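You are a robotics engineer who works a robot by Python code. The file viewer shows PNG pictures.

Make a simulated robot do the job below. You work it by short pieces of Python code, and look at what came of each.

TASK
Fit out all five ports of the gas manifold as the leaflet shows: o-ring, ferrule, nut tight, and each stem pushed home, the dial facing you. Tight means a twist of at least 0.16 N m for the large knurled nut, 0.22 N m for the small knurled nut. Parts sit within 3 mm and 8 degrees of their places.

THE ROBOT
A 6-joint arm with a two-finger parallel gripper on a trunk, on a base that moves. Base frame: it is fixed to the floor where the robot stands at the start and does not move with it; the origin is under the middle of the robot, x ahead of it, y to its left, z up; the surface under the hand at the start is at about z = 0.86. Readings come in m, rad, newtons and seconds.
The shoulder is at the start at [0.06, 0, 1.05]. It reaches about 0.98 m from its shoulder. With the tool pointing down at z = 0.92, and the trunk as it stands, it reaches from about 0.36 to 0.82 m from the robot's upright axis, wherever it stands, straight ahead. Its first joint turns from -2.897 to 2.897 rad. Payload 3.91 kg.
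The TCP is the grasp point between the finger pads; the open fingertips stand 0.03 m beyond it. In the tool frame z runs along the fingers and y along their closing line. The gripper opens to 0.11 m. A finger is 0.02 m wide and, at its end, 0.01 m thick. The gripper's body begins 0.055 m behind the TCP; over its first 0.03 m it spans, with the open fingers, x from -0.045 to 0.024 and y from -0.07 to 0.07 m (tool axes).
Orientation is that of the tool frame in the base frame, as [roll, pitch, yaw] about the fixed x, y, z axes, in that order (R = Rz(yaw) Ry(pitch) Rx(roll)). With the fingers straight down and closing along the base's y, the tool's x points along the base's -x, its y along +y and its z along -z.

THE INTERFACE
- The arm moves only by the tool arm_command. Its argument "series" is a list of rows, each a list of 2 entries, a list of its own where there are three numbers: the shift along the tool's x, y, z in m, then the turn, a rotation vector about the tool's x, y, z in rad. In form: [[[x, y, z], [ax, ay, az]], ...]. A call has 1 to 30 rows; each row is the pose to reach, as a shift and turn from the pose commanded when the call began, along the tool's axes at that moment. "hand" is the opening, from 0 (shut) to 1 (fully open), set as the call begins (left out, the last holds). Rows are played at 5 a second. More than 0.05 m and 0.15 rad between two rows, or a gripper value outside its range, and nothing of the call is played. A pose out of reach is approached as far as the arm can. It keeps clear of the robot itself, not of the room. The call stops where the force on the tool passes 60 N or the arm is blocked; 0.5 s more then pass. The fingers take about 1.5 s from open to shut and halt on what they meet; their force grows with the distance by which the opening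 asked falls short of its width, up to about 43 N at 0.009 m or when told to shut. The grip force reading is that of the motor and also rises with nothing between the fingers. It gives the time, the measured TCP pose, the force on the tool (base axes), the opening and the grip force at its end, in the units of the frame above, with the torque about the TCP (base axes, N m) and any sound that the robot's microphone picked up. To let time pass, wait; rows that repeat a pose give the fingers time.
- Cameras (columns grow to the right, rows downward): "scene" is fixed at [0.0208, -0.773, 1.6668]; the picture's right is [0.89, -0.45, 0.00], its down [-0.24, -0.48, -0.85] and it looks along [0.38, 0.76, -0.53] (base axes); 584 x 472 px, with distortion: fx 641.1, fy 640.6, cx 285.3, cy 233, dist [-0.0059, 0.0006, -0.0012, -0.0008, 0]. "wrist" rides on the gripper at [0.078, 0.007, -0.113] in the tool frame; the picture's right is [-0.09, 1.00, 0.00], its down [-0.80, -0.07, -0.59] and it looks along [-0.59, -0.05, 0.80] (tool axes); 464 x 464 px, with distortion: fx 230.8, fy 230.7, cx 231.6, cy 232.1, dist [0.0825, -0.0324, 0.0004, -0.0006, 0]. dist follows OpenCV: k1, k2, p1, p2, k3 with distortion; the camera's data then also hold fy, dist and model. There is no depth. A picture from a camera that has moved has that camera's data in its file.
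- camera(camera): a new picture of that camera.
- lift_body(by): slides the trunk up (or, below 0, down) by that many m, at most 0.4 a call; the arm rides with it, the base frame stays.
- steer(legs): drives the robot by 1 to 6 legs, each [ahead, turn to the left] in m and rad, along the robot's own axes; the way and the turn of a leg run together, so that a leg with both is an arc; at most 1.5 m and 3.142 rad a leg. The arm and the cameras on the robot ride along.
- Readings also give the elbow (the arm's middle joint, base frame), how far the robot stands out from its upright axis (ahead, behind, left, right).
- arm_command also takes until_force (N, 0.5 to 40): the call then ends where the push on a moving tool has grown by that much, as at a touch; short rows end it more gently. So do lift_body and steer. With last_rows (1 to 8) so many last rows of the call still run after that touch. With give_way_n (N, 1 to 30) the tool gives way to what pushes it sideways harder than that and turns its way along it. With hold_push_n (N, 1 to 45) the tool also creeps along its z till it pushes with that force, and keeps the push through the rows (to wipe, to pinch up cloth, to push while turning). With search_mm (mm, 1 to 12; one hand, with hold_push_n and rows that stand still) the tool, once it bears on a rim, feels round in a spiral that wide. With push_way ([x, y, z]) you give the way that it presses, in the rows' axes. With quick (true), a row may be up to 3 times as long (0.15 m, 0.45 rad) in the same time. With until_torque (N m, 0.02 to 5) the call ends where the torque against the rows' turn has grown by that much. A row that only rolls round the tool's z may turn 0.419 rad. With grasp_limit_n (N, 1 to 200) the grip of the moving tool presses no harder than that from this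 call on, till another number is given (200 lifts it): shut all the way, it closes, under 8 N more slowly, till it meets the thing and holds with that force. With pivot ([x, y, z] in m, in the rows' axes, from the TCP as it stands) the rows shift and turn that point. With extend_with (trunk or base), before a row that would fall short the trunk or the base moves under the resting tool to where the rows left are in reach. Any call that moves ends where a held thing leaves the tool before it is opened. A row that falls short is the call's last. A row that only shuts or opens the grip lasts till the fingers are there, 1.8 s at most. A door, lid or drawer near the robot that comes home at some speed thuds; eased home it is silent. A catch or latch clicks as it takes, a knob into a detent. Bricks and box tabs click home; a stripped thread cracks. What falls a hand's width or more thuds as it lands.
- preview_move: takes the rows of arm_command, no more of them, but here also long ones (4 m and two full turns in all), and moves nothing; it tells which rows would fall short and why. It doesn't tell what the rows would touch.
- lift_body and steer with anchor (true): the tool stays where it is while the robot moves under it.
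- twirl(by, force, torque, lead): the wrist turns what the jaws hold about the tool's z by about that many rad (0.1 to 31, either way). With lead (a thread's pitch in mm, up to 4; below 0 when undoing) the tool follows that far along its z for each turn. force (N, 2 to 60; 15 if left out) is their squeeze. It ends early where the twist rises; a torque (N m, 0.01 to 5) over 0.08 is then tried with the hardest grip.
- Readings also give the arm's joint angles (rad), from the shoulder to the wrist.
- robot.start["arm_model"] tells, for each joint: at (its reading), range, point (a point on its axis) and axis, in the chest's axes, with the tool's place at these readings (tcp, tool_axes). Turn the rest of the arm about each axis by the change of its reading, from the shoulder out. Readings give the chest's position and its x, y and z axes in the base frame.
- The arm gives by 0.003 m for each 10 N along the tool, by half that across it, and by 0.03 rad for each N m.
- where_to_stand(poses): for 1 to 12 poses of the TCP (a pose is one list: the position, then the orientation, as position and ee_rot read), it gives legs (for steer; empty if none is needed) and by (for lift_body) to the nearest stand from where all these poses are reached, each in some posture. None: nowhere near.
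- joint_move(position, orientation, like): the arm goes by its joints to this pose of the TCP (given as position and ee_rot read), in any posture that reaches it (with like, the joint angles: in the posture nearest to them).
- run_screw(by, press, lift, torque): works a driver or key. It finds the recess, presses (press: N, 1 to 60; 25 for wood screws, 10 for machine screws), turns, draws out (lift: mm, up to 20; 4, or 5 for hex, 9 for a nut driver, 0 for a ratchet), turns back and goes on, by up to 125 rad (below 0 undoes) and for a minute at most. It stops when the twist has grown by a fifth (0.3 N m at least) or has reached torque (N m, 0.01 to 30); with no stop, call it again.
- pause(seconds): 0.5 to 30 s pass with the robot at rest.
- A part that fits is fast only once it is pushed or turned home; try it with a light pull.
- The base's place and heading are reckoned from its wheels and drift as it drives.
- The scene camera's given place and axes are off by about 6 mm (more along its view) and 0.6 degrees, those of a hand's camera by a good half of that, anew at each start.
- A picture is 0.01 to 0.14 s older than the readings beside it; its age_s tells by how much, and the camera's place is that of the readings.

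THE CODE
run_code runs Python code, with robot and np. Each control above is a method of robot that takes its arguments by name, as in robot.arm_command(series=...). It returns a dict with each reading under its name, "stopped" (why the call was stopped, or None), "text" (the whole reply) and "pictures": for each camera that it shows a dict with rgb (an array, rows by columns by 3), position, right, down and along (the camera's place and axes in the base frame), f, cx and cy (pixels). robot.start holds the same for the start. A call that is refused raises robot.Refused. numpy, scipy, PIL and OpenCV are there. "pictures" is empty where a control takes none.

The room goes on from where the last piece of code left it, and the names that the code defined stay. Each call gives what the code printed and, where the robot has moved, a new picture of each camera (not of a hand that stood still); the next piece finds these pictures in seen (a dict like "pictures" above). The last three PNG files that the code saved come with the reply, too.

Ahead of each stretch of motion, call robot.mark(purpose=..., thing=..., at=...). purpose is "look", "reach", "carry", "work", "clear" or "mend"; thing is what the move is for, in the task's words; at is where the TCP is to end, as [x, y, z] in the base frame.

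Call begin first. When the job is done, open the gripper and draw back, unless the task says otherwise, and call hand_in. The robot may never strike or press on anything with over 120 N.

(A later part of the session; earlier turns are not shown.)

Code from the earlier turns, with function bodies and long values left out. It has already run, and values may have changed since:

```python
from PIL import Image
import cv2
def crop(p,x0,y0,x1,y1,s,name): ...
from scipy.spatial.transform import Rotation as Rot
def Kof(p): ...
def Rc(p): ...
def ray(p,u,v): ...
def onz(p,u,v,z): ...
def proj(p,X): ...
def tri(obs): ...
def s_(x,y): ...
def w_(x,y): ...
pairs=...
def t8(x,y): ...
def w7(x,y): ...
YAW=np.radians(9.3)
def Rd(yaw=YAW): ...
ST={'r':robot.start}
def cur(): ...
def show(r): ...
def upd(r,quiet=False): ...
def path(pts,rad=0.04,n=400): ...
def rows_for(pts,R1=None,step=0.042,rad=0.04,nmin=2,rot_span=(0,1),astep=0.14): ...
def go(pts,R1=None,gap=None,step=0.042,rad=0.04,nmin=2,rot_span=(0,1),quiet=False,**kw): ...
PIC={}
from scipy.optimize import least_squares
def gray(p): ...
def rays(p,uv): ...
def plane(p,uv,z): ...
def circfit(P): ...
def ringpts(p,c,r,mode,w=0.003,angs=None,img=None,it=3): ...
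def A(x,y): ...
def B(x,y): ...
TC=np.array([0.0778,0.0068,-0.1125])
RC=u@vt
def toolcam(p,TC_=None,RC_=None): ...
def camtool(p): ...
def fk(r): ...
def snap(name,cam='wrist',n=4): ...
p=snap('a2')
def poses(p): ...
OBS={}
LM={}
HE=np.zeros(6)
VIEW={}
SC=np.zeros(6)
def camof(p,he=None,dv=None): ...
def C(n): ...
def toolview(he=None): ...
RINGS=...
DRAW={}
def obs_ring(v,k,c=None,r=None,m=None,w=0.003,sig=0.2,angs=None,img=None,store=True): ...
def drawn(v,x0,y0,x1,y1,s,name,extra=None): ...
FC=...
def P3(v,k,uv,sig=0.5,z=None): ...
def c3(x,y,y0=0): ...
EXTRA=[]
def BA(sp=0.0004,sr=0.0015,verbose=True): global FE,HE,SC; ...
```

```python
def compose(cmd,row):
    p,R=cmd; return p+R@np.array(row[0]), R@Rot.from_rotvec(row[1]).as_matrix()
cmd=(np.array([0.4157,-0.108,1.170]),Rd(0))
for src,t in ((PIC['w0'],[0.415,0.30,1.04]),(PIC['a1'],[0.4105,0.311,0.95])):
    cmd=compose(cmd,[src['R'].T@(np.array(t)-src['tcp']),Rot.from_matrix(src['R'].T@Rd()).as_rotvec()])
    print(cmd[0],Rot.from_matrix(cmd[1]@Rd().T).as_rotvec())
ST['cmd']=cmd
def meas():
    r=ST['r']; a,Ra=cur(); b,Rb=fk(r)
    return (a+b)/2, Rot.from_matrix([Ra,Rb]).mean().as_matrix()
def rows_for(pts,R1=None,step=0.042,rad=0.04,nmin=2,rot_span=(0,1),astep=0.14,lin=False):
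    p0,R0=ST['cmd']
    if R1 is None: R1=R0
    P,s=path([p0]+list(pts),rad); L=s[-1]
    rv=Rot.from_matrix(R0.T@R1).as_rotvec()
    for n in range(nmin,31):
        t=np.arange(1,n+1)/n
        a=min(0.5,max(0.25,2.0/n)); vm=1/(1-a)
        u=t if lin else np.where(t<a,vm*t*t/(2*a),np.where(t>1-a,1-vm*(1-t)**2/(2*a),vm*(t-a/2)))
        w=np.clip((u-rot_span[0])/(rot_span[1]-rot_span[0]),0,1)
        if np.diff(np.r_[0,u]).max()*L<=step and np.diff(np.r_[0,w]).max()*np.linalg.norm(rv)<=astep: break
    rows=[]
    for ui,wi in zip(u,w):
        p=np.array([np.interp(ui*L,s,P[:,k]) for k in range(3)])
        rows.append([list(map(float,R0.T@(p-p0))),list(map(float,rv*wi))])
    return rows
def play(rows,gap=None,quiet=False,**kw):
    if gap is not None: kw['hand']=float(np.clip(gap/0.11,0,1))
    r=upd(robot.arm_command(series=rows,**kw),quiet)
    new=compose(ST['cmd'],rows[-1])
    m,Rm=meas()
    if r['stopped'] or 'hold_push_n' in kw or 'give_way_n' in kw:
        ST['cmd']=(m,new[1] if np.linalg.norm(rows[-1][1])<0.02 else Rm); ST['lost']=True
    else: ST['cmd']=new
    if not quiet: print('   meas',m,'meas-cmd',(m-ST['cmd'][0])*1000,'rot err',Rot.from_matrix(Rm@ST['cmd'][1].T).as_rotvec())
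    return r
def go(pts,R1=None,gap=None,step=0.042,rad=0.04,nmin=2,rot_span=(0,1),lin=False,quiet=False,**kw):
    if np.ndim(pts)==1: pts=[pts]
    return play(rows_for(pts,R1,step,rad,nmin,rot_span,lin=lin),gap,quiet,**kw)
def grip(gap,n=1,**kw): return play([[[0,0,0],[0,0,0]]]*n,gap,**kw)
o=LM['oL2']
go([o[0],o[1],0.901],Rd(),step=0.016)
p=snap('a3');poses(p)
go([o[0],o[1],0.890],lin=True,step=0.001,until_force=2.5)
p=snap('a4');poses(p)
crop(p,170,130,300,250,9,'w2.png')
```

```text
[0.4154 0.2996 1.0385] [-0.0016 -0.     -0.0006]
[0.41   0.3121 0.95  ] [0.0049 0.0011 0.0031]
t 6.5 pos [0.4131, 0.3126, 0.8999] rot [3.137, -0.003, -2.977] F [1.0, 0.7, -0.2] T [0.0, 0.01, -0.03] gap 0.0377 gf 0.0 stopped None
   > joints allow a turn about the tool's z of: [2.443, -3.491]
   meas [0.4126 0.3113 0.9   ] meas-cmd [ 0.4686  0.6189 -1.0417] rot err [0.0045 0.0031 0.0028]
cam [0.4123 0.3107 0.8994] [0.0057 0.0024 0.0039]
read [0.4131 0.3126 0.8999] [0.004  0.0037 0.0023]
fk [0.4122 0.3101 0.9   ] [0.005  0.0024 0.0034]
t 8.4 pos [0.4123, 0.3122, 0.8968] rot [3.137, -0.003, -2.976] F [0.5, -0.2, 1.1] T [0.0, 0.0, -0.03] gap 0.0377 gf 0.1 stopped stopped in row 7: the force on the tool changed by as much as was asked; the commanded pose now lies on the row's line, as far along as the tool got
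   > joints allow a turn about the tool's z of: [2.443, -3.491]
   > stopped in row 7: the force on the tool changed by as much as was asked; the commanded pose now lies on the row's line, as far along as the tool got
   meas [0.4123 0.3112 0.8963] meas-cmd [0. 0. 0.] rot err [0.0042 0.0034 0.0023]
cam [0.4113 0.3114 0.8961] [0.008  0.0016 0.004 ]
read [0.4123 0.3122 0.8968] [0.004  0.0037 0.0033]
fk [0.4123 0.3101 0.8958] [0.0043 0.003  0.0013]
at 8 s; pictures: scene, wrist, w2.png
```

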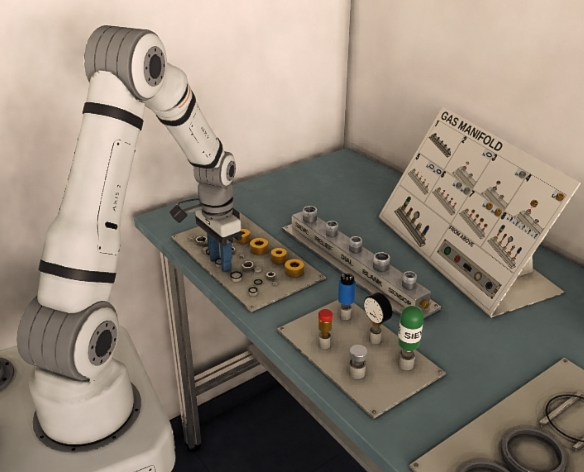

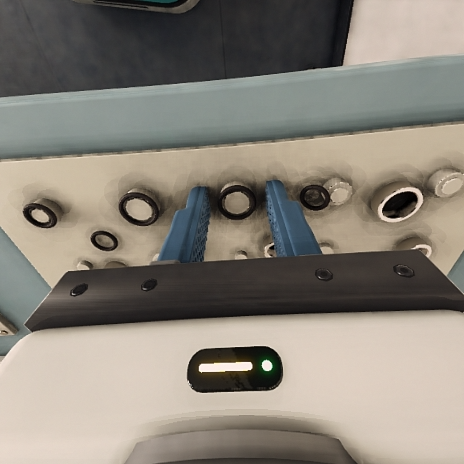

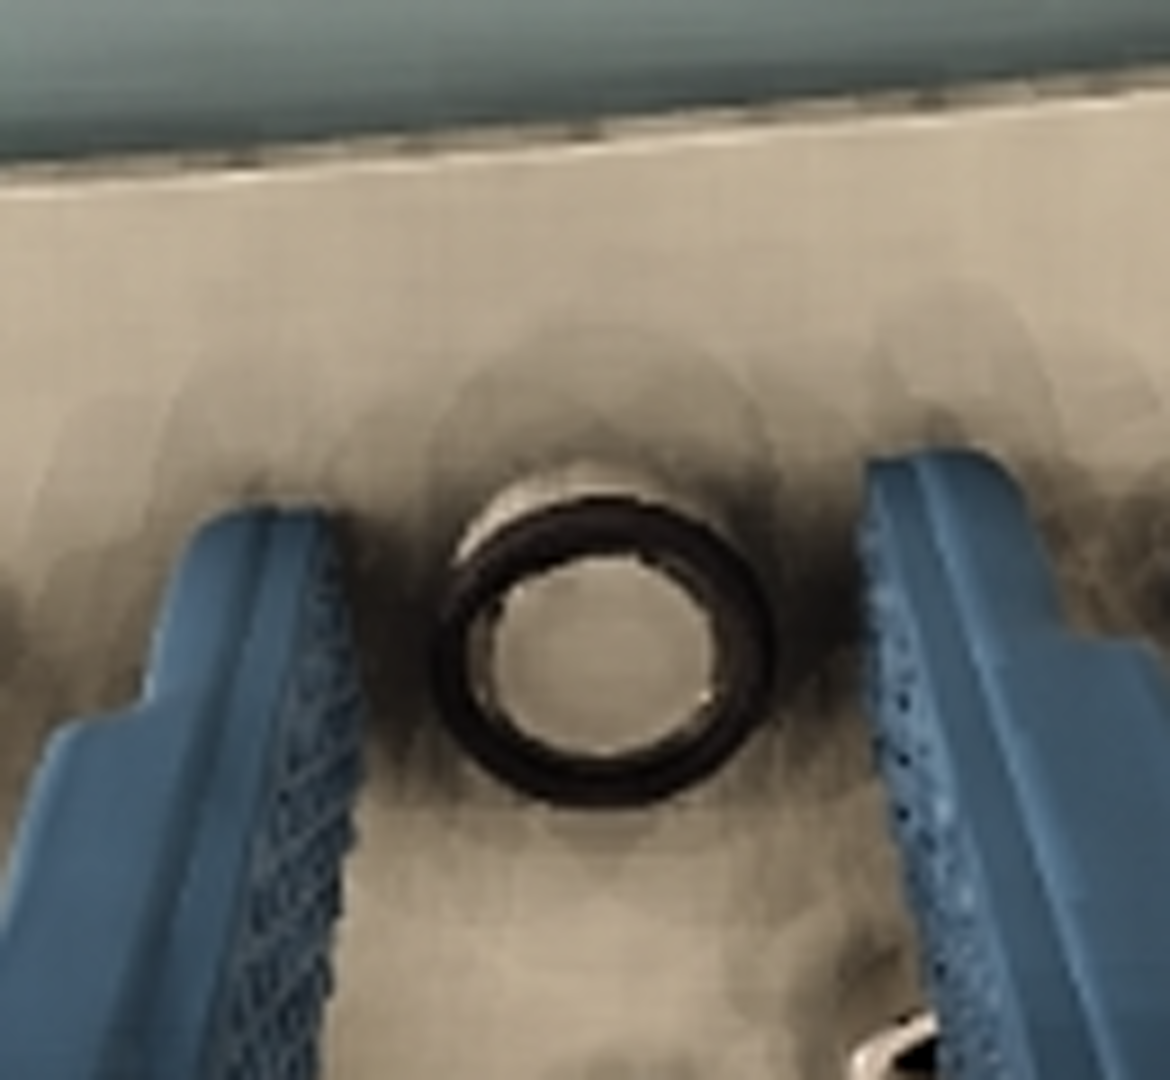

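```python
def basepose(p):
    if 'bp' not in p:
        t,R=camtool(p); L=[(t,R),(p['tcp'],p['R'])]; w=[1,1]
        if 'fk' in p: L.append(p['fk']); w.append(2)
        p['bp']=(np.average([a for a,_ in L],0,w),Rot.from_matrix([b for _,b in L]).mean(weights=w).as_matrix())
    return p['bp']
PIC['w0']['fk']=fk(robot.start)
def camof(p,he=None,dv=None):
    he=HE if he is None else he
    q=dict(p)
    if p['cam']=='wrist':
        t,R=basepose(p)
        if dv is None: dv=VIEW.get(p['name'],np.zeros(6))
        t=t+dv[:3]; R=Rot.from_rotvec(dv[3:]).as_matrix()@R
        M=R@Rot.from_rotvec(he[3:]).as_matrix()@RC; q['position']=t+R@(TC+he[:3]); q['tt'],q['tR']=t,R
    else:
        if dv is None: dv=SC
        M=Rot.from_rotvec(dv[3:]).as_matrix()@Rc(p); q['position']=p['position']+dv[:3]
    q['right'],q['down'],q['along']=M.T
    return q
VIEW.clear()
# use outer edge for the o-rings (shadow inside biases the ridge)
for k in ('oS1','oS2','oL1','oL2'):
    for v in ('a1','a2','a3','a4'):
        obs_ring(v,k,r=RINGS[k][1]+0.0013,m='up',w=0.0018,sig=0.25)
for v in('a3','a4'):
    obs_ring(v,'fL2')
EXTRA.append(lambda L,he,V:(camof(PIC['a4'],he,V['a4'])['tt'][2]-0.03-(L['oS2'][2]-0.0013))/0.0002)
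EXTRA.append(lambda L,he,V:np.array([L['oS1'][2]-L['oL1'][2],L['oL1'][2]-L['oL2'][2],L['fS1'][2]-L['fS2'][2],L['fS1'][2]-L['fS3'][2],L['fL1'][2]-L['fL2'][2],
   L['parts screw FL'][2]-L['parts screw FR'][2],L['parts screw BL'][2]-L['parts screw FR'][2],L['parts screw BR'][2]-L['parts screw FR'][2]])/0.0003)
_=BA()
drawn('a4',10,165,280,260,5,'w.png')
for v in('a3','a4'): print(C(v)['tt'], C(v)['tR'].T@(LM['oL2']-C(v)['tt']))
```

```text
a1 oS1 [0.4314 0.1834 0.8741] r 0.00936 sd 0.00021 48
a2 oS1 [0.432  0.184  0.8741] r 0.00958 sd 0.00021 48
a3 oS1 [0.4316 0.185  0.8741] r 0.0097 sd 0.0003 48
a4 oS1 [0.4314 0.1841 0.8741] r 0.00971 sd 0.00039 48
a1 oS2 [0.4566 0.2131 0.8662] r 0.00931 sd 0.00017 48
a2 oS2 [0.4572 0.2139 0.8662] r 0.00951 sd 0.00017 48
a3 oS2 [0.4566 0.2148 0.8662] r 0.00965 sd 0.00025 48
a4 oS2 [0.4567 0.214  0.8662] r 0.00975 sd 0.00025 48
a1 oL1 [0.4218 0.2464 0.8736] r 0.0125 sd 0.00021 48
a2 oL1 [0.4224 0.247  0.8736] r 0.01267 sd 0.00023 48
a3 oL1 [0.4221 0.2477 0.8736] r 0.01276 sd 0.00025 48
a4 oL1 [0.422  0.2471 0.8736] r 0.01282 sd 0.00037 48
a1 oL2 [0.412  0.3097 0.8733] r 0.01252 sd 0.00031 48
a2 oL2 [0.4127 0.3105 0.8733] r 0.01266 sd 0.0003 48
a3 oL2 [0.4124 0.3109 0.8733] r 0.01271 sd 0.00039 48
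a4 oL2 [0.4124 0.3108 0.8733] r 0.01276 sd 0.00037 48
a3 fL2 [0.4064 0.4134 0.8744] r 0.01128 sd 0.00019 48
a4 fL2 [0.4065 0.4141 0.8744] r 0.01134 sd 0.00019 48
rms 0.454772784884516 HE [-0.0031 -0.003   0.0027  0.0029 -0.0038  0.0019] +- [0.0004 0.0004 0.0005 0.0019 0.0027 0.0021] e 0.0009151623754482226 SC [-0.0066 -0.0034 -0.0009  0.0014  0.0008 -0.0115]
a1 [0.0001 0.0006 0.0001 0.0012 0.0002 0.0002]
a2 [-0.0003  0.     -0.0002  0.0001 -0.0001  0.0005]
a3 [-0.0002 -0.0004  0.0006 -0.0003 -0.     -0.0006]
a4 [ 0.0003 -0.0002 -0.0003 -0.0008 -0.0002  0.0006]
w0 [ 0.0001  0.     -0.0001 -0.0001  0.     -0.0008]
blank top [ 0.4958 -0.1062  0.9196] [0.0013 0.0008 0.0018]
fL1 [0.458  0.271  0.8758] [0.0006 0.0004 0.0008]
fL2 [0.4058 0.4126 0.8758] [0.0005 0.0006 0.0008]
fS1 [0.4867 0.2168 0.8754] [0.0005 0.0005 0.0005]
fS2 [0.4494 0.3432 0.8754] [0.0005 0.0004 0.0006]
fS3 [0.4449 0.4451 0.8753] [0.0005 0.0006 0.0006]
nut5 top [0.5422 0.2147 0.8841] [0.0023 0.0036 0.0038]
oL1 [0.4213 0.2474 0.875 ] [0.0004 0.0004 0.0005]
oL2 [0.4116 0.3105 0.875 ] [0.0004 0.0003 0.0006]
oS1 [0.4311 0.1846 0.875 ] [0.0005 0.0005 0.0005]
oS2 [0.4561 0.2143 0.8671] [0.0005 0.0005 0.0003]
parts screw BL [0.5345 0.4953 0.8656] [0.001  0.0011 0.0006]
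parts screw BR [0.5841 0.1729 0.8656] [0.0009 0.0008 0.0006]
parts screw FL [0.3609 0.4679 0.8656] [0.0005 0.0008 0.0006]
parts screw FR [0.411  0.1456 0.8656] [0.0006 0.0006 0.0006]
red top [ 0.4813 -0.0182  0.9407] [0.0012 0.001  0.002 ]
stemtray screw BR [ 0.6277 -0.1696  0.8661] [0.002  0.0011 0.0021]
stemtray screw FL [0.4343 0.0602 0.865 ] [0.0007 0.0007 0.0008]
stemtray screw FR [ 0.4736 -0.1933  0.8652] [0.0013 0.0009 0.0018]
[0.4122 0.3105 0.9004] [ 0.0006 -0.0001  0.0254]
[0.4123 0.3108 0.8959] [ 0.0008 -0.0003  0.0208]
at 8 s; pictures: w.png
```

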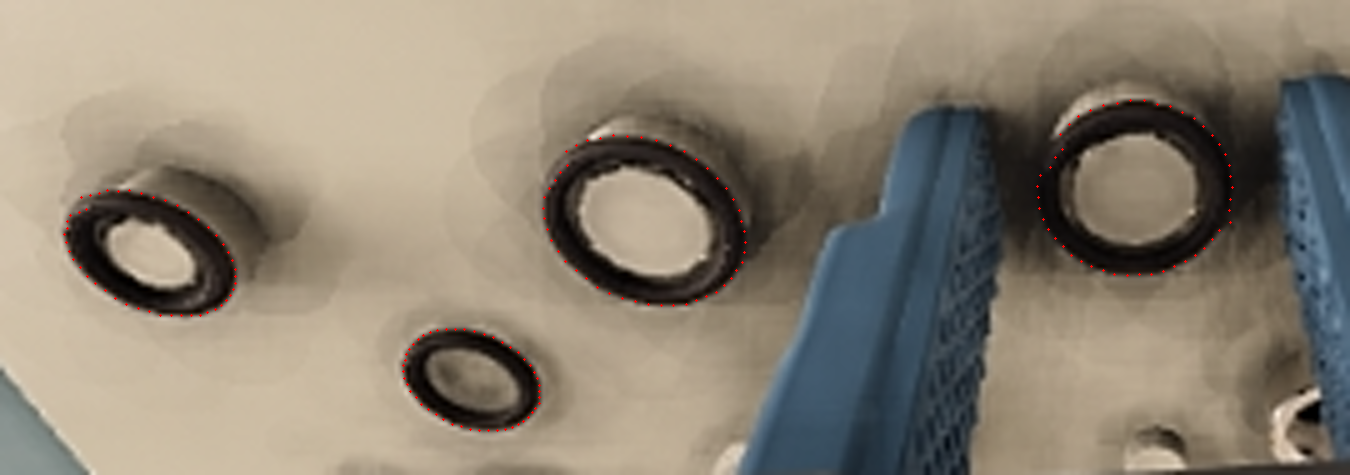

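```python
def locate(v,ks,verbose=True):
    """pose correction of one view from its observed landmarks"""
    o=[(k,)+OBS[v,k] for k in ks]
    def f(d):
        U=proj(camof(PIC[v],None,d),[LM[k] for k,_,_ in o])
        return np.r_[((U-np.array([u for _,u,_ in o]))/np.array([s for _,_,s in o])[:,None]).ravel(),d[:3]/0.0004,d[3:]/0.0015]
    r=least_squares(f,np.zeros(6),x_scale=0.001); VIEW[v]=r.x
    if verbose: print(v,'corr',r.x,'tcp',C(v)['tt'])
def oring(v,k,**kw): return obs_ring(v,k,r=RINGS[k][1]+0.0016,m='up',w=0.0018,sig=0.25,**kw)
def intool(v,X): q=C(v); return q['tR'].T@(np.array(X)-q['tt'])
c=ST['cmd'][0].copy()
go(c+[-0.0005,-0.0002,0.0078],gap=0.032,nmin=3)
p=snap('a5');poses(p)
for k in ('oS1','oS2','oL1','oL2'): oring('a5',k)
obs_ring('a5','fL2'); locate('a5',['oS1','oS2','oL1','oL2','fL2'])
print(intool('a5',LM['oL2']))
```

```text
t 9.5 pos [0.4122, 0.3109, 0.9036] rot [3.139, -0.003, -2.976] F [1.1, 0.1, -0.1] T [0.01, -0.02, 0.02] gap 0.0316 gf 0.0 stopped None
   > joints allow a turn about the tool's z of: [2.443, -3.491]
   meas [0.4118 0.3106 0.9034] meas-cmd [-0.044  -0.3545 -0.6958] rot err [0.0031 0.0025 0.0031]
cam [0.4105 0.3101 0.9042] [0.0047 0.0011 0.0036]
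read [0.4122 0.3109 0.9036] [0.0021 0.0034 0.0033]
fk [0.4113 0.3103 0.9032] [0.0041 0.0016 0.003 ]
a5 oS1 [0.4312 0.1844 0.875 ] r 0.00967 sd 0.00032 48
a5 oS2 [0.4563 0.2142 0.8671] r 0.00966 sd 0.00025 48
a5 oL1 [0.4214 0.2473 0.875 ] r 0.01266 sd 0.00028 48
a5 oL2 [0.4117 0.3103 0.875 ] r 0.01261 sd 0.00023 48
a5 fL2 [0.4059 0.4127 0.8758] r 0.01124 sd 0.00018 48
a5 corr [-0.      0.0001 -0.0002 -0.0002 -0.     -0.0002] tcp [0.4113 0.3105 0.9034]
[-0.0003 -0.0002  0.0284]
at 10 s; pictures: scene, wrist
```

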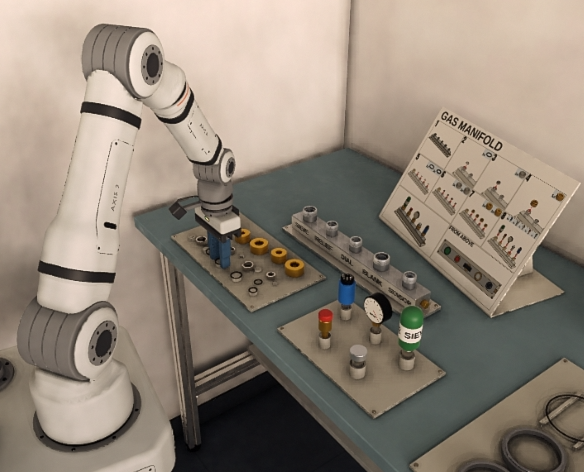

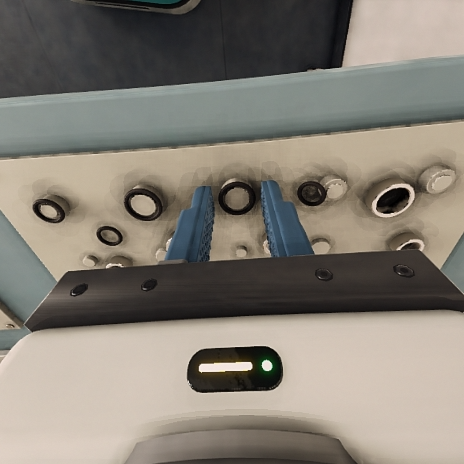

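```python
grip(0.022)
p=snap('a6')
crop(p,190,160,290,240,12,'w2.png')
def m7(x,y): return (275+(x+.5)/7-.5,195+(y+.5)/7-.5)
PU={1:(245,99),2:(400,200),3:(566,311),4:(747,431),5:(943,560)}
q=C('s1')
for k,uv in PU.items(): print(k,onz(q,*m7(*uv),0.918),onz(q,*m7(*uv),0.922))
print(tri([(q,*m7(*PU[2])),(C('w0'),*w7(434,1208)[1:])]))
```

```text
t 10.3 pos [0.4124, 0.311, 0.9033] rot [3.139, -0.003, -2.976] F [0.5, -0.4, -0.4] T [-0.03, 0.02, 0.02] gap 0.0246 gf 12.7 stopped None
   > mean force: [0.39, -0.08, 0.22]
   > joints allow a turn about the tool's z of: [2.443, -3.491]
   meas [0.4117 0.3106 0.9028] meas-cmd [-0.0539 -0.4015 -1.315 ] rot err [0.0024 0.0032 0.0031]
1 [0.6571 0.3548 0.918 ] [0.6537 0.3487 0.922 ]
2 [0.6698 0.2749 0.918 ] [0.6663 0.2693 0.922 ]
3 [0.6816 0.1943 0.918 ] [0.678  0.1891 0.922 ]
4 [0.6937 0.1136 0.918 ] [0.6901 0.1088 0.922 ]
5 [0.706  0.0336 0.918 ] [0.7023 0.0293 0.922 ]
(array([0.66  , 0.2596, 0.9286]), [0.0004, 0.0004])
at 10 s; pictures: scene, wrist, w2.png
```

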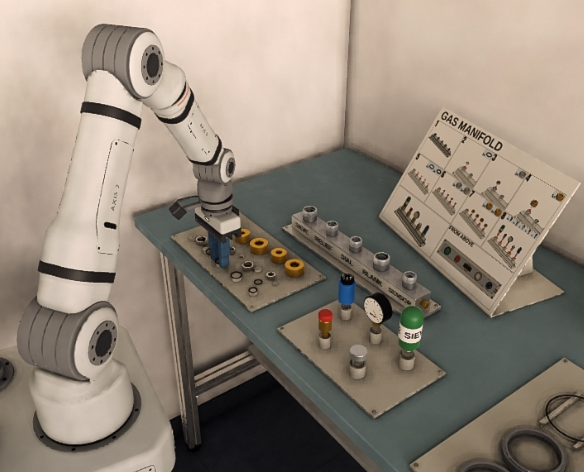

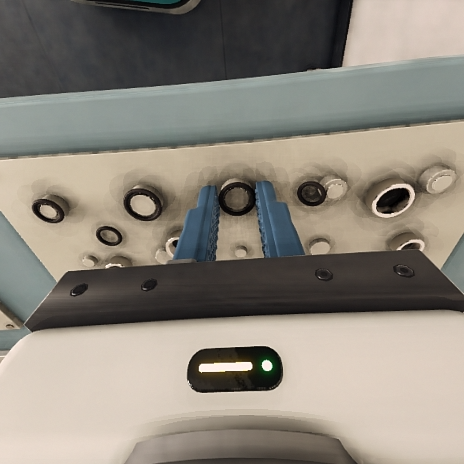

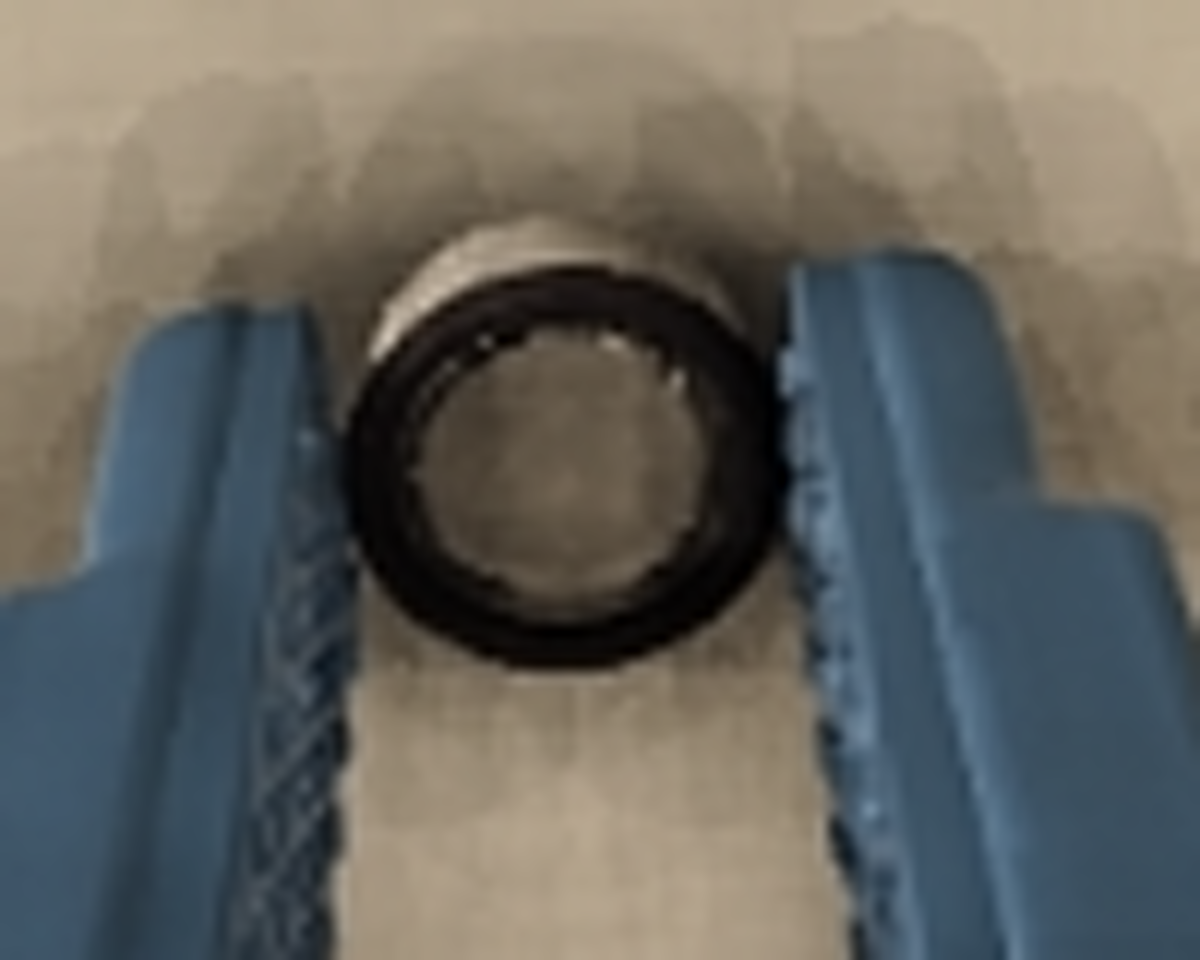

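```python
robot.mark(purpose='carry',thing='large o-ring',at=[0.648,0.338,0.959])
c=ST['cmd'][0].copy()
go([c+[0,0,0.10],[0.648,0.338,1.02]],Rd(),rad=0.09)
p=snap('b1');poses(p)
crop(p,0,60,464,290,3,'w.png')
crop(p,180,125,290,235,10,'w2.png')
```

```text
t 12.8 pos [0.6477, 0.3376, 1.021] rot [-3.141, -0.001, -2.976] F [-0.5, 0.4, -1.0] T [-0.01, 0.0, 0.0] gap 0.0246 gf 11.9 stopped None
   > joints allow a turn about the tool's z of: [2.618, -3.316]
   meas [0.6479 0.3373 1.0203] meas-cmd [-0.1229 -0.7324  0.2577] rot err [-0.0015  0.0007  0.0038]
cam [0.6487 0.3369 1.0202] [-0.0007  0.0018  0.0044]
read [0.6477 0.3376 1.021 ] [-0.0007  0.0009  0.0033]
fk [0.6481 0.3369 1.0195] [-0.0023  0.0006  0.0043]
at 13 s; pictures: scene, wrist, w.png, w2.png
```

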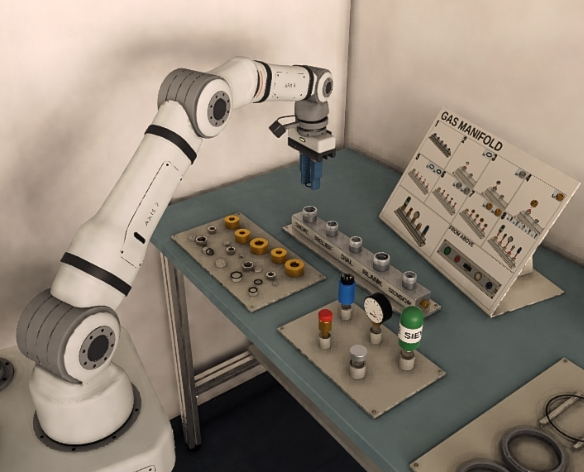

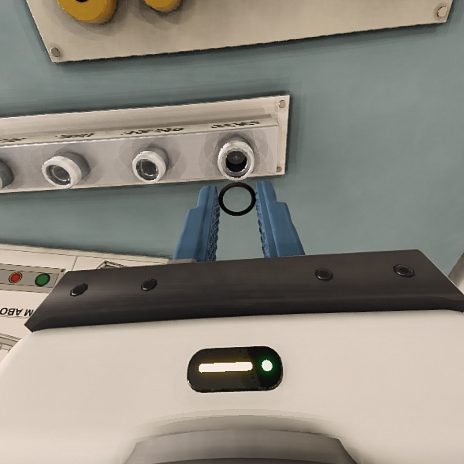

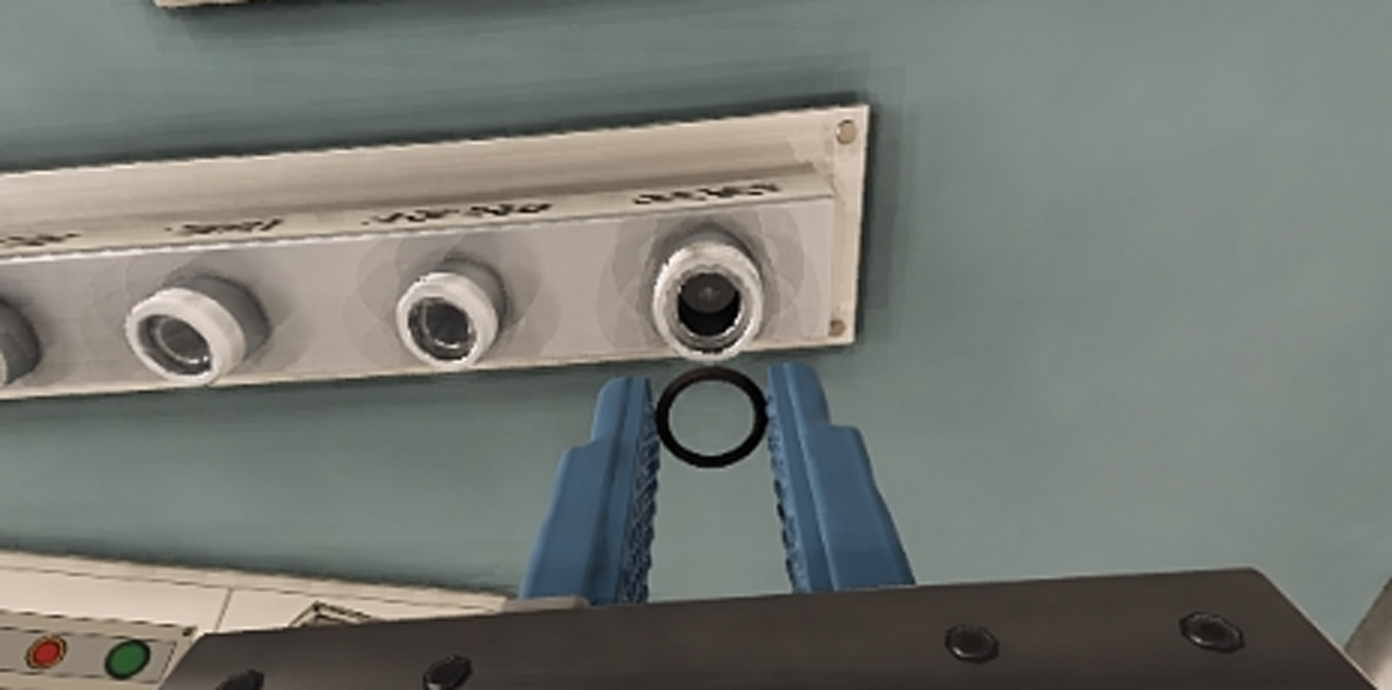

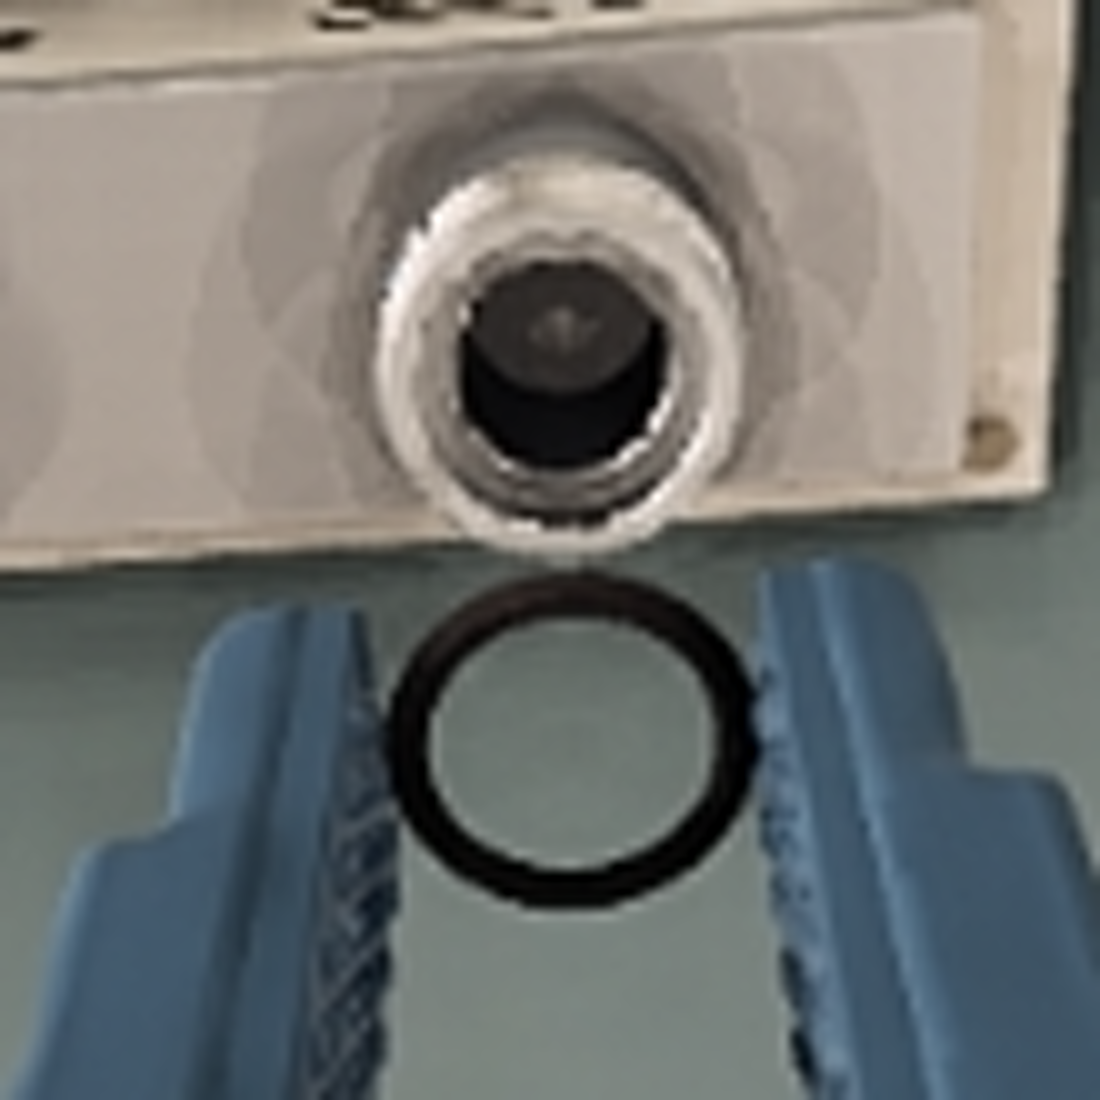

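```python
EX=np.array([np.cos(YAW),np.sin(YAW),0]); EY=np.array([-np.sin(YAW),np.cos(YAW),0]); EZ=np.array([0,0,1.])
def rect(v,c,half=0.022,n=440,circles=()):
    q=C(v) if isinstance(v,str) else v
    t=np.linspace(-half,half,n); a,b=np.meshgrid(t,t)
    X=np.array(c)+(-b.ravel())[:,None]*EX+(-a.ravel())[:,None]*EY   # up = ahead, left = left
    U=proj(q,X).reshape(n,n,2).astype(np.float32)
    im=cv2.remap(q['rgb'],U[...,0],U[...,1],cv2.INTER_CUBIC)
    for r in circles:
        for an in np.radians(np.arange(0,360,6)):
            cv2.circle(im,(int(round((n-1)/2*(1+r*np.cos(an)/half))),int(round((n-1)/2*(1+r*np.sin(an)/half)))),1,(255,0,0),-1)
    cv2.drawMarker(im,(n//2,n//2),(0,255,0),cv2.MARKER_CROSS,12,1)
    return im
def sheet(ims,name,cols=3):
    while len(ims)%cols: ims.append(np.zeros_like(ims[0]))
    Image.fromarray(np.vstack([np.hstack(ims[i:i+cols]) for i in range(0,len(ims),cols)])).save(name)
q=C('b1')
for k,uv in {1:(708,312),2:(441,324),3:(172,340)}.items():
    LM['p%d'%k]=onz(q,*c3(*uv,60),0.928); print(k,LM['p%d'%k], tri([(q,*c3(*uv,60)),(C('s1'),*m7(*PU[k]))]))
sheet([rect('b1',LM['p%d'%k],circles=(0.013,0.016) if k==1 else (0.0098,0.0135)) for k in (1,2,3)]+[rect('s1',LM['p%d'%k],circles=(0.013,0.016) if k==1 else (0.0098,0.0135)) for k in (1,2,3)],'m.png')
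```

```text
1 [0.6479 0.3367 0.928 ] (array([0.647 , 0.3367, 0.93  ]), [0.0002, 0.0002])
2 [0.6582 0.2578 0.928 ] (array([0.6584, 0.2581, 0.9297]), [0.0009, 0.0009])
3 [0.6705 0.1788 0.928 ] (array([0.6707, 0.1793, 0.9292]), [0.0007, 0.0007])
at 13 s; pictures: m.png
```

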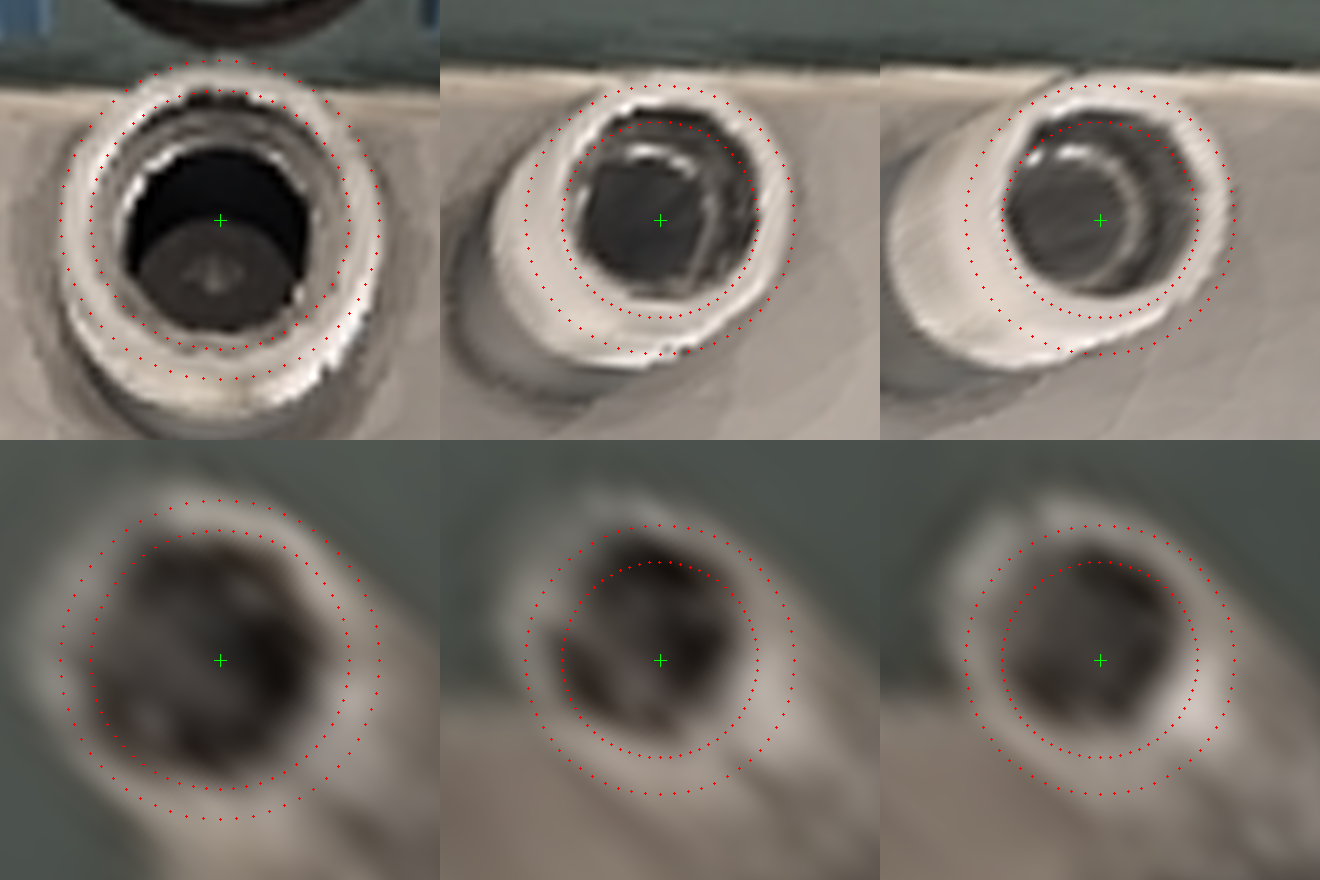

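```python
RP={1:.0128,2:.0097,3:.0097,4:.0128,5:.0097}
for k in RP: RINGS['p%d'%k]=(None,RP[k],'up')
for k,d in {1:[0.647,0.3367,0.930],2:[0.6587,0.2585,0.930],3:[0.6705,0.1800,0.930]}.items(): LM['p%d'%k]=np.array(d)
def port(v,k,w=0.0014,sig=0.25,**kw): return obs_ring(v,'p%d'%k,c=LM['p%d'%k],r=RP[k],m='up',w=w,sig=sig,**kw)
for k in (1,2,3): port('b1',k)
for k in (4,5): LM['p%d'%k]=onz(C('s1'),*m7(*PU[k]),0.93)
for k in RP: port('s1',k,w=0.003,sig=0.4)
port('w0',2,w=0.003,sig=0.4)
crop(PIC['b1'],30,0,464,130,3,'w.png')
drawn('b1',30,130,280,200,6,'w2.png')
drawn('s1',290,195,430,295,9,'m.png')
```

```text
b1 p1 [0.6466 0.3365 0.93  ] r 0.01298 sd 0.00024 48
b1 p2 [0.6591 0.2584 0.93  ] r 0.00967 sd 0.00028 48
b1 p3 [0.6713 0.1804 0.93  ] r 0.0096 sd 0.00019 48
s1 p1 [0.6459 0.3356 0.93  ] r 0.01211 sd 0.00053 48
s1 p2 [0.6585 0.257  0.93  ] r 0.00941 sd 0.00069 48
s1 p3 [0.6708 0.178  0.93  ] r 0.00932 sd 0.00042 48
s1 p4 [0.6828 0.099  0.93  ] r 0.01262 sd 0.00063 48
s1 p5 [0.6952 0.0202 0.93  ] r 0.0096 sd 0.00059 48
w0 p2 [0.6588 0.2581 0.93  ] r 0.00967 sd 0.00041 48
at 13 s; pictures: w.png, w2.png, m.png
```

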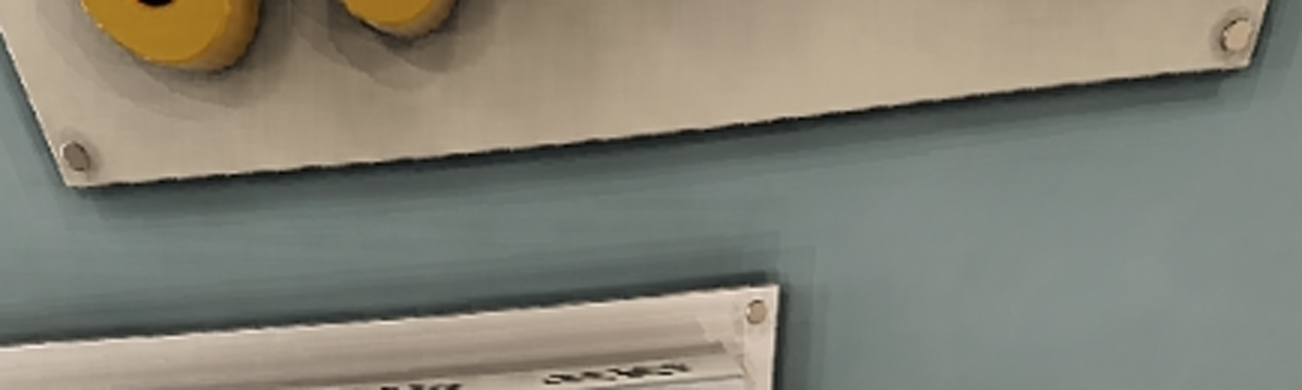

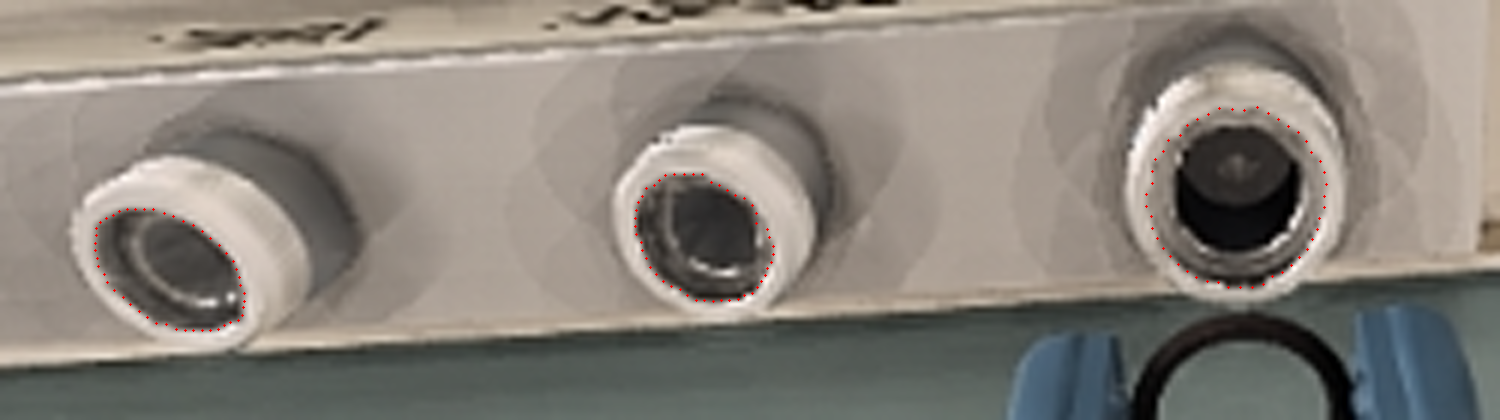

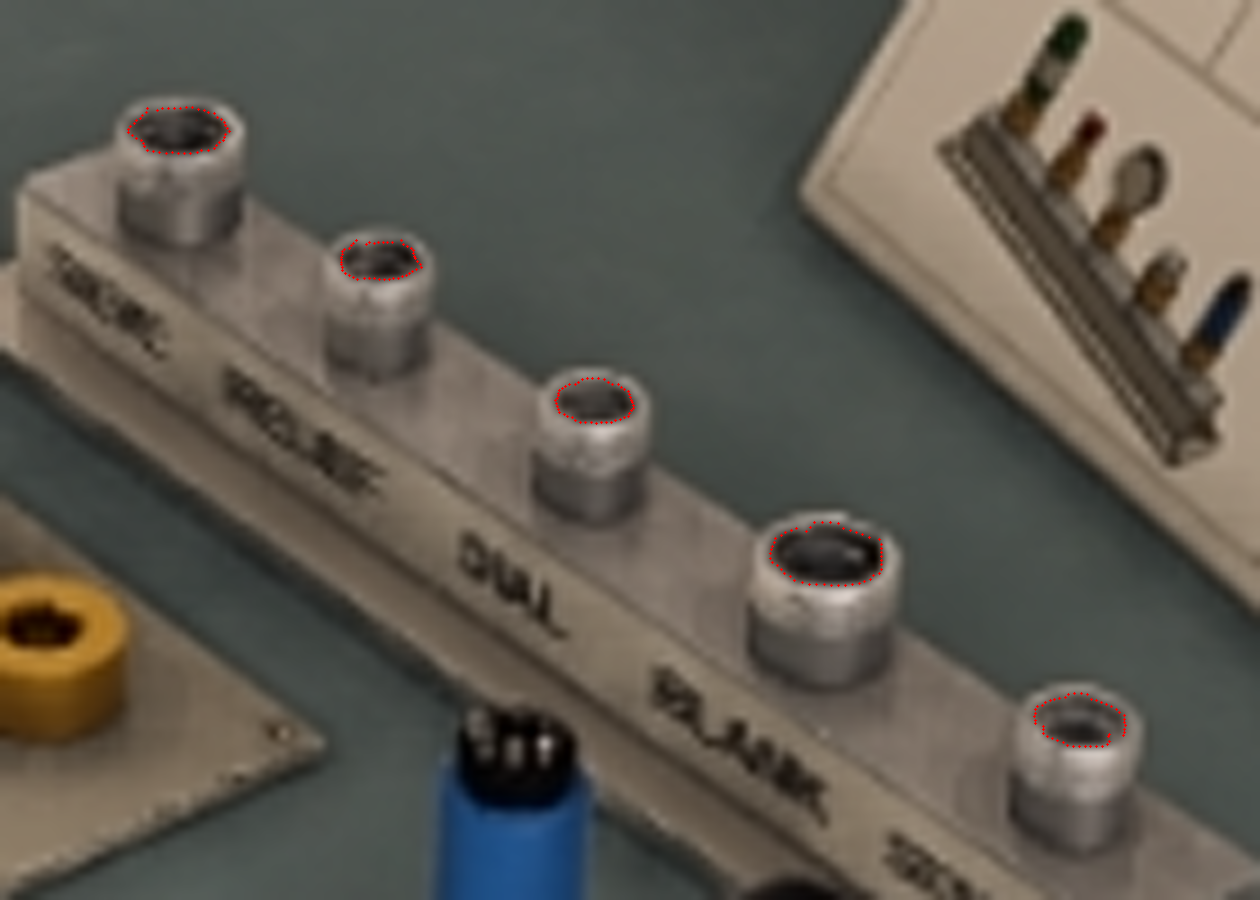

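```python
def c30(x,y): return (30+(x+.5)/3-.5,(y+.5)/3-.5)
P3('b1','parts screw BR',c30(76,156),.6);P3('b1','parts screw BL',c30(1236,35),.6)
P3('b1','mscrew FL',c30(756,311),.4,0.866); P3('s1','mscrew FL',m7(82,227),.5)
P3('b1','mscrew BL',(180+991.5/10-.5,125+443.5/10-.5),.4,0.866)
P3('w0','mscrew FR',w_(434,672)[1:],.5,0.866); P3('s1','mscrew BR',m7(1127,774),.5,0.866)
def rowc(L,he,V):
    P=np.array([L['p%d'%k] for k in range(1,6)])
    return np.r_[(P[2:]-2*P[1:-1]+P[:-2]).ravel()/0.0001,(P[4,2]-P[0,2])/0.0004]
EXTRA.append(rowc)
EXTRA.append(lambda L,he,V:np.array([L[k][2]-L['mscrew FL'][2] for k in('mscrew BL','mscrew FR','mscrew BR')])/0.0004)
s=BA(verbose=False)
for k in LM:
    if k[0] in 'pm': print(k,LM[k],s[4][k])
print(VIEW['b1'], np.linalg.norm(LM['p5']-LM['p1'])/4, np.degrees(np.arctan2(*(LM['p5']-LM['p1'])[[0,1]]*[1,-1])))
def held(v,z,r,mode,w=0.002,angs=None,c=(0,0),img=None):
    q=toolview(); q['rgb']=PIC[v]['rgb']
    U,c,rr,sd=ringpts(q,[c[0],c[1],z],r,mode,w=w,angs=angs,img=img); DRAW.setdefault(v,{})['held']=U
    print('held',v,c,'r',round(rr,5),'sd',round(sd,5),len(U)); return c
ANG=np.r_[np.arange(-60,61,5),np.arange(120,241,5)]
h=held('b1',0.0284,0.011,'dark',w=0.003,angs=ANG); held('b1',0.0284,0.0097,'down'); held('b1',0.0284,0.0123,'up',angs=ANG)
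```

```text
rms 0.41852789802423257 HE [-0.0031 -0.0027  0.0024  0.0041 -0.0027  0.0033] +- [0.0004 0.0003 0.0005 0.0016 0.0022 0.0017] e 0.0009660365248202982 SC [-0.0067 -0.0033 -0.0014  0.0016  0.0007 -0.0116]
parts screw FR [0.4109 0.1452 0.8656] [0.0005 0.0005 0.0005]
parts screw BR [0.5845 0.1725 0.8655] [0.0006 0.0006 0.0005]
parts screw FL [0.361  0.4679 0.8656] [0.0005 0.0007 0.0006]
parts screw BL [0.5345 0.4949 0.8656] [0.0006 0.0007 0.0006]
p1 [0.6468 0.3365 0.929 ] [0.0005 0.0004 0.0007]
p2 [0.6591 0.2578 0.929 ] [0.0005 0.0005 0.0007]
p3 [0.6715 0.179  0.929 ] [0.0006 0.0007 0.0007]
p4 [0.6838 0.1003 0.929 ] [0.0007 0.0009 0.0007]
p5 [0.6962 0.0215 0.9289] [0.0009 0.0012 0.0007]
mscrew FL [0.6069 0.3788 0.8687] [0.0006 0.0007 0.0018]
mscrew BL [0.6719 0.3892 0.8687] [0.001  0.0008 0.0019]
mscrew FR [ 0.6704 -0.0316  0.8687] [0.0022 0.0013 0.0019]
mscrew BR [ 0.7355 -0.0216  0.8687] [0.0023 0.0024 0.0019]
[-0.0001  0.      0.0001 -0.0002  0.0003 -0.0006] 0.0797048438974042 8.910039824726752
held b1 [-0.0007 -0.0001  0.0284] r 0.01114 sd 0.00014 50
held b1 [-0.0007 -0.0002  0.0284] r 0.00965 sd 0.00012 48
held b1 [-0.0007 -0.0002  0.0284] r 0.01277 sd 0.00044 50
at 13 s; pictures: none, as the robot has not moved
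```

```python
def aim(k,h,R=None):
    R=Rd() if R is None else R
    return LM['p%d'%k]-R@h
t=aim(1,h); print(t)
go([t[0],t[1]+0.0003,0.966],Rd(),step=0.022)
p=snap('b2');poses(p)
for k in (2,): port('b2',k)
drawn('b2',0,150,300,260,5,'w.png')
crop(p,190,150,290,240,12,'w2.png')
```

```text
[0.646  0.3365 0.9574]
t 14.1 pos [0.6463, 0.3366, 0.967] rot [-3.141, 0.0, -2.976] F [-0.6, -0.2, 0.5] T [0.02, 0.03, -0.01] gap 0.0246 gf 12.5 stopped None
   > joints allow a turn about the tool's z of: [2.618, -3.316]
   meas [0.6461 0.3362 0.9661] meas-cmd [ 0.1205 -0.5973  0.096 ] rot err [-0.0012 -0.0002  0.0029]
cam [0.6439 0.3365 0.9673] [0.0004 0.0015 0.0046]
read [0.6463 0.3366 0.967 ] [-0.0006 -0.0001  0.0033]
fk [0.646  0.3358 0.9652] [-0.0018 -0.0004  0.0025]
b2 p2 [0.6595 0.2575 0.929 ] r 0.00978 sd 0.00022 48
at 14 s; pictures: scene, wrist, w.png, w2.png
```

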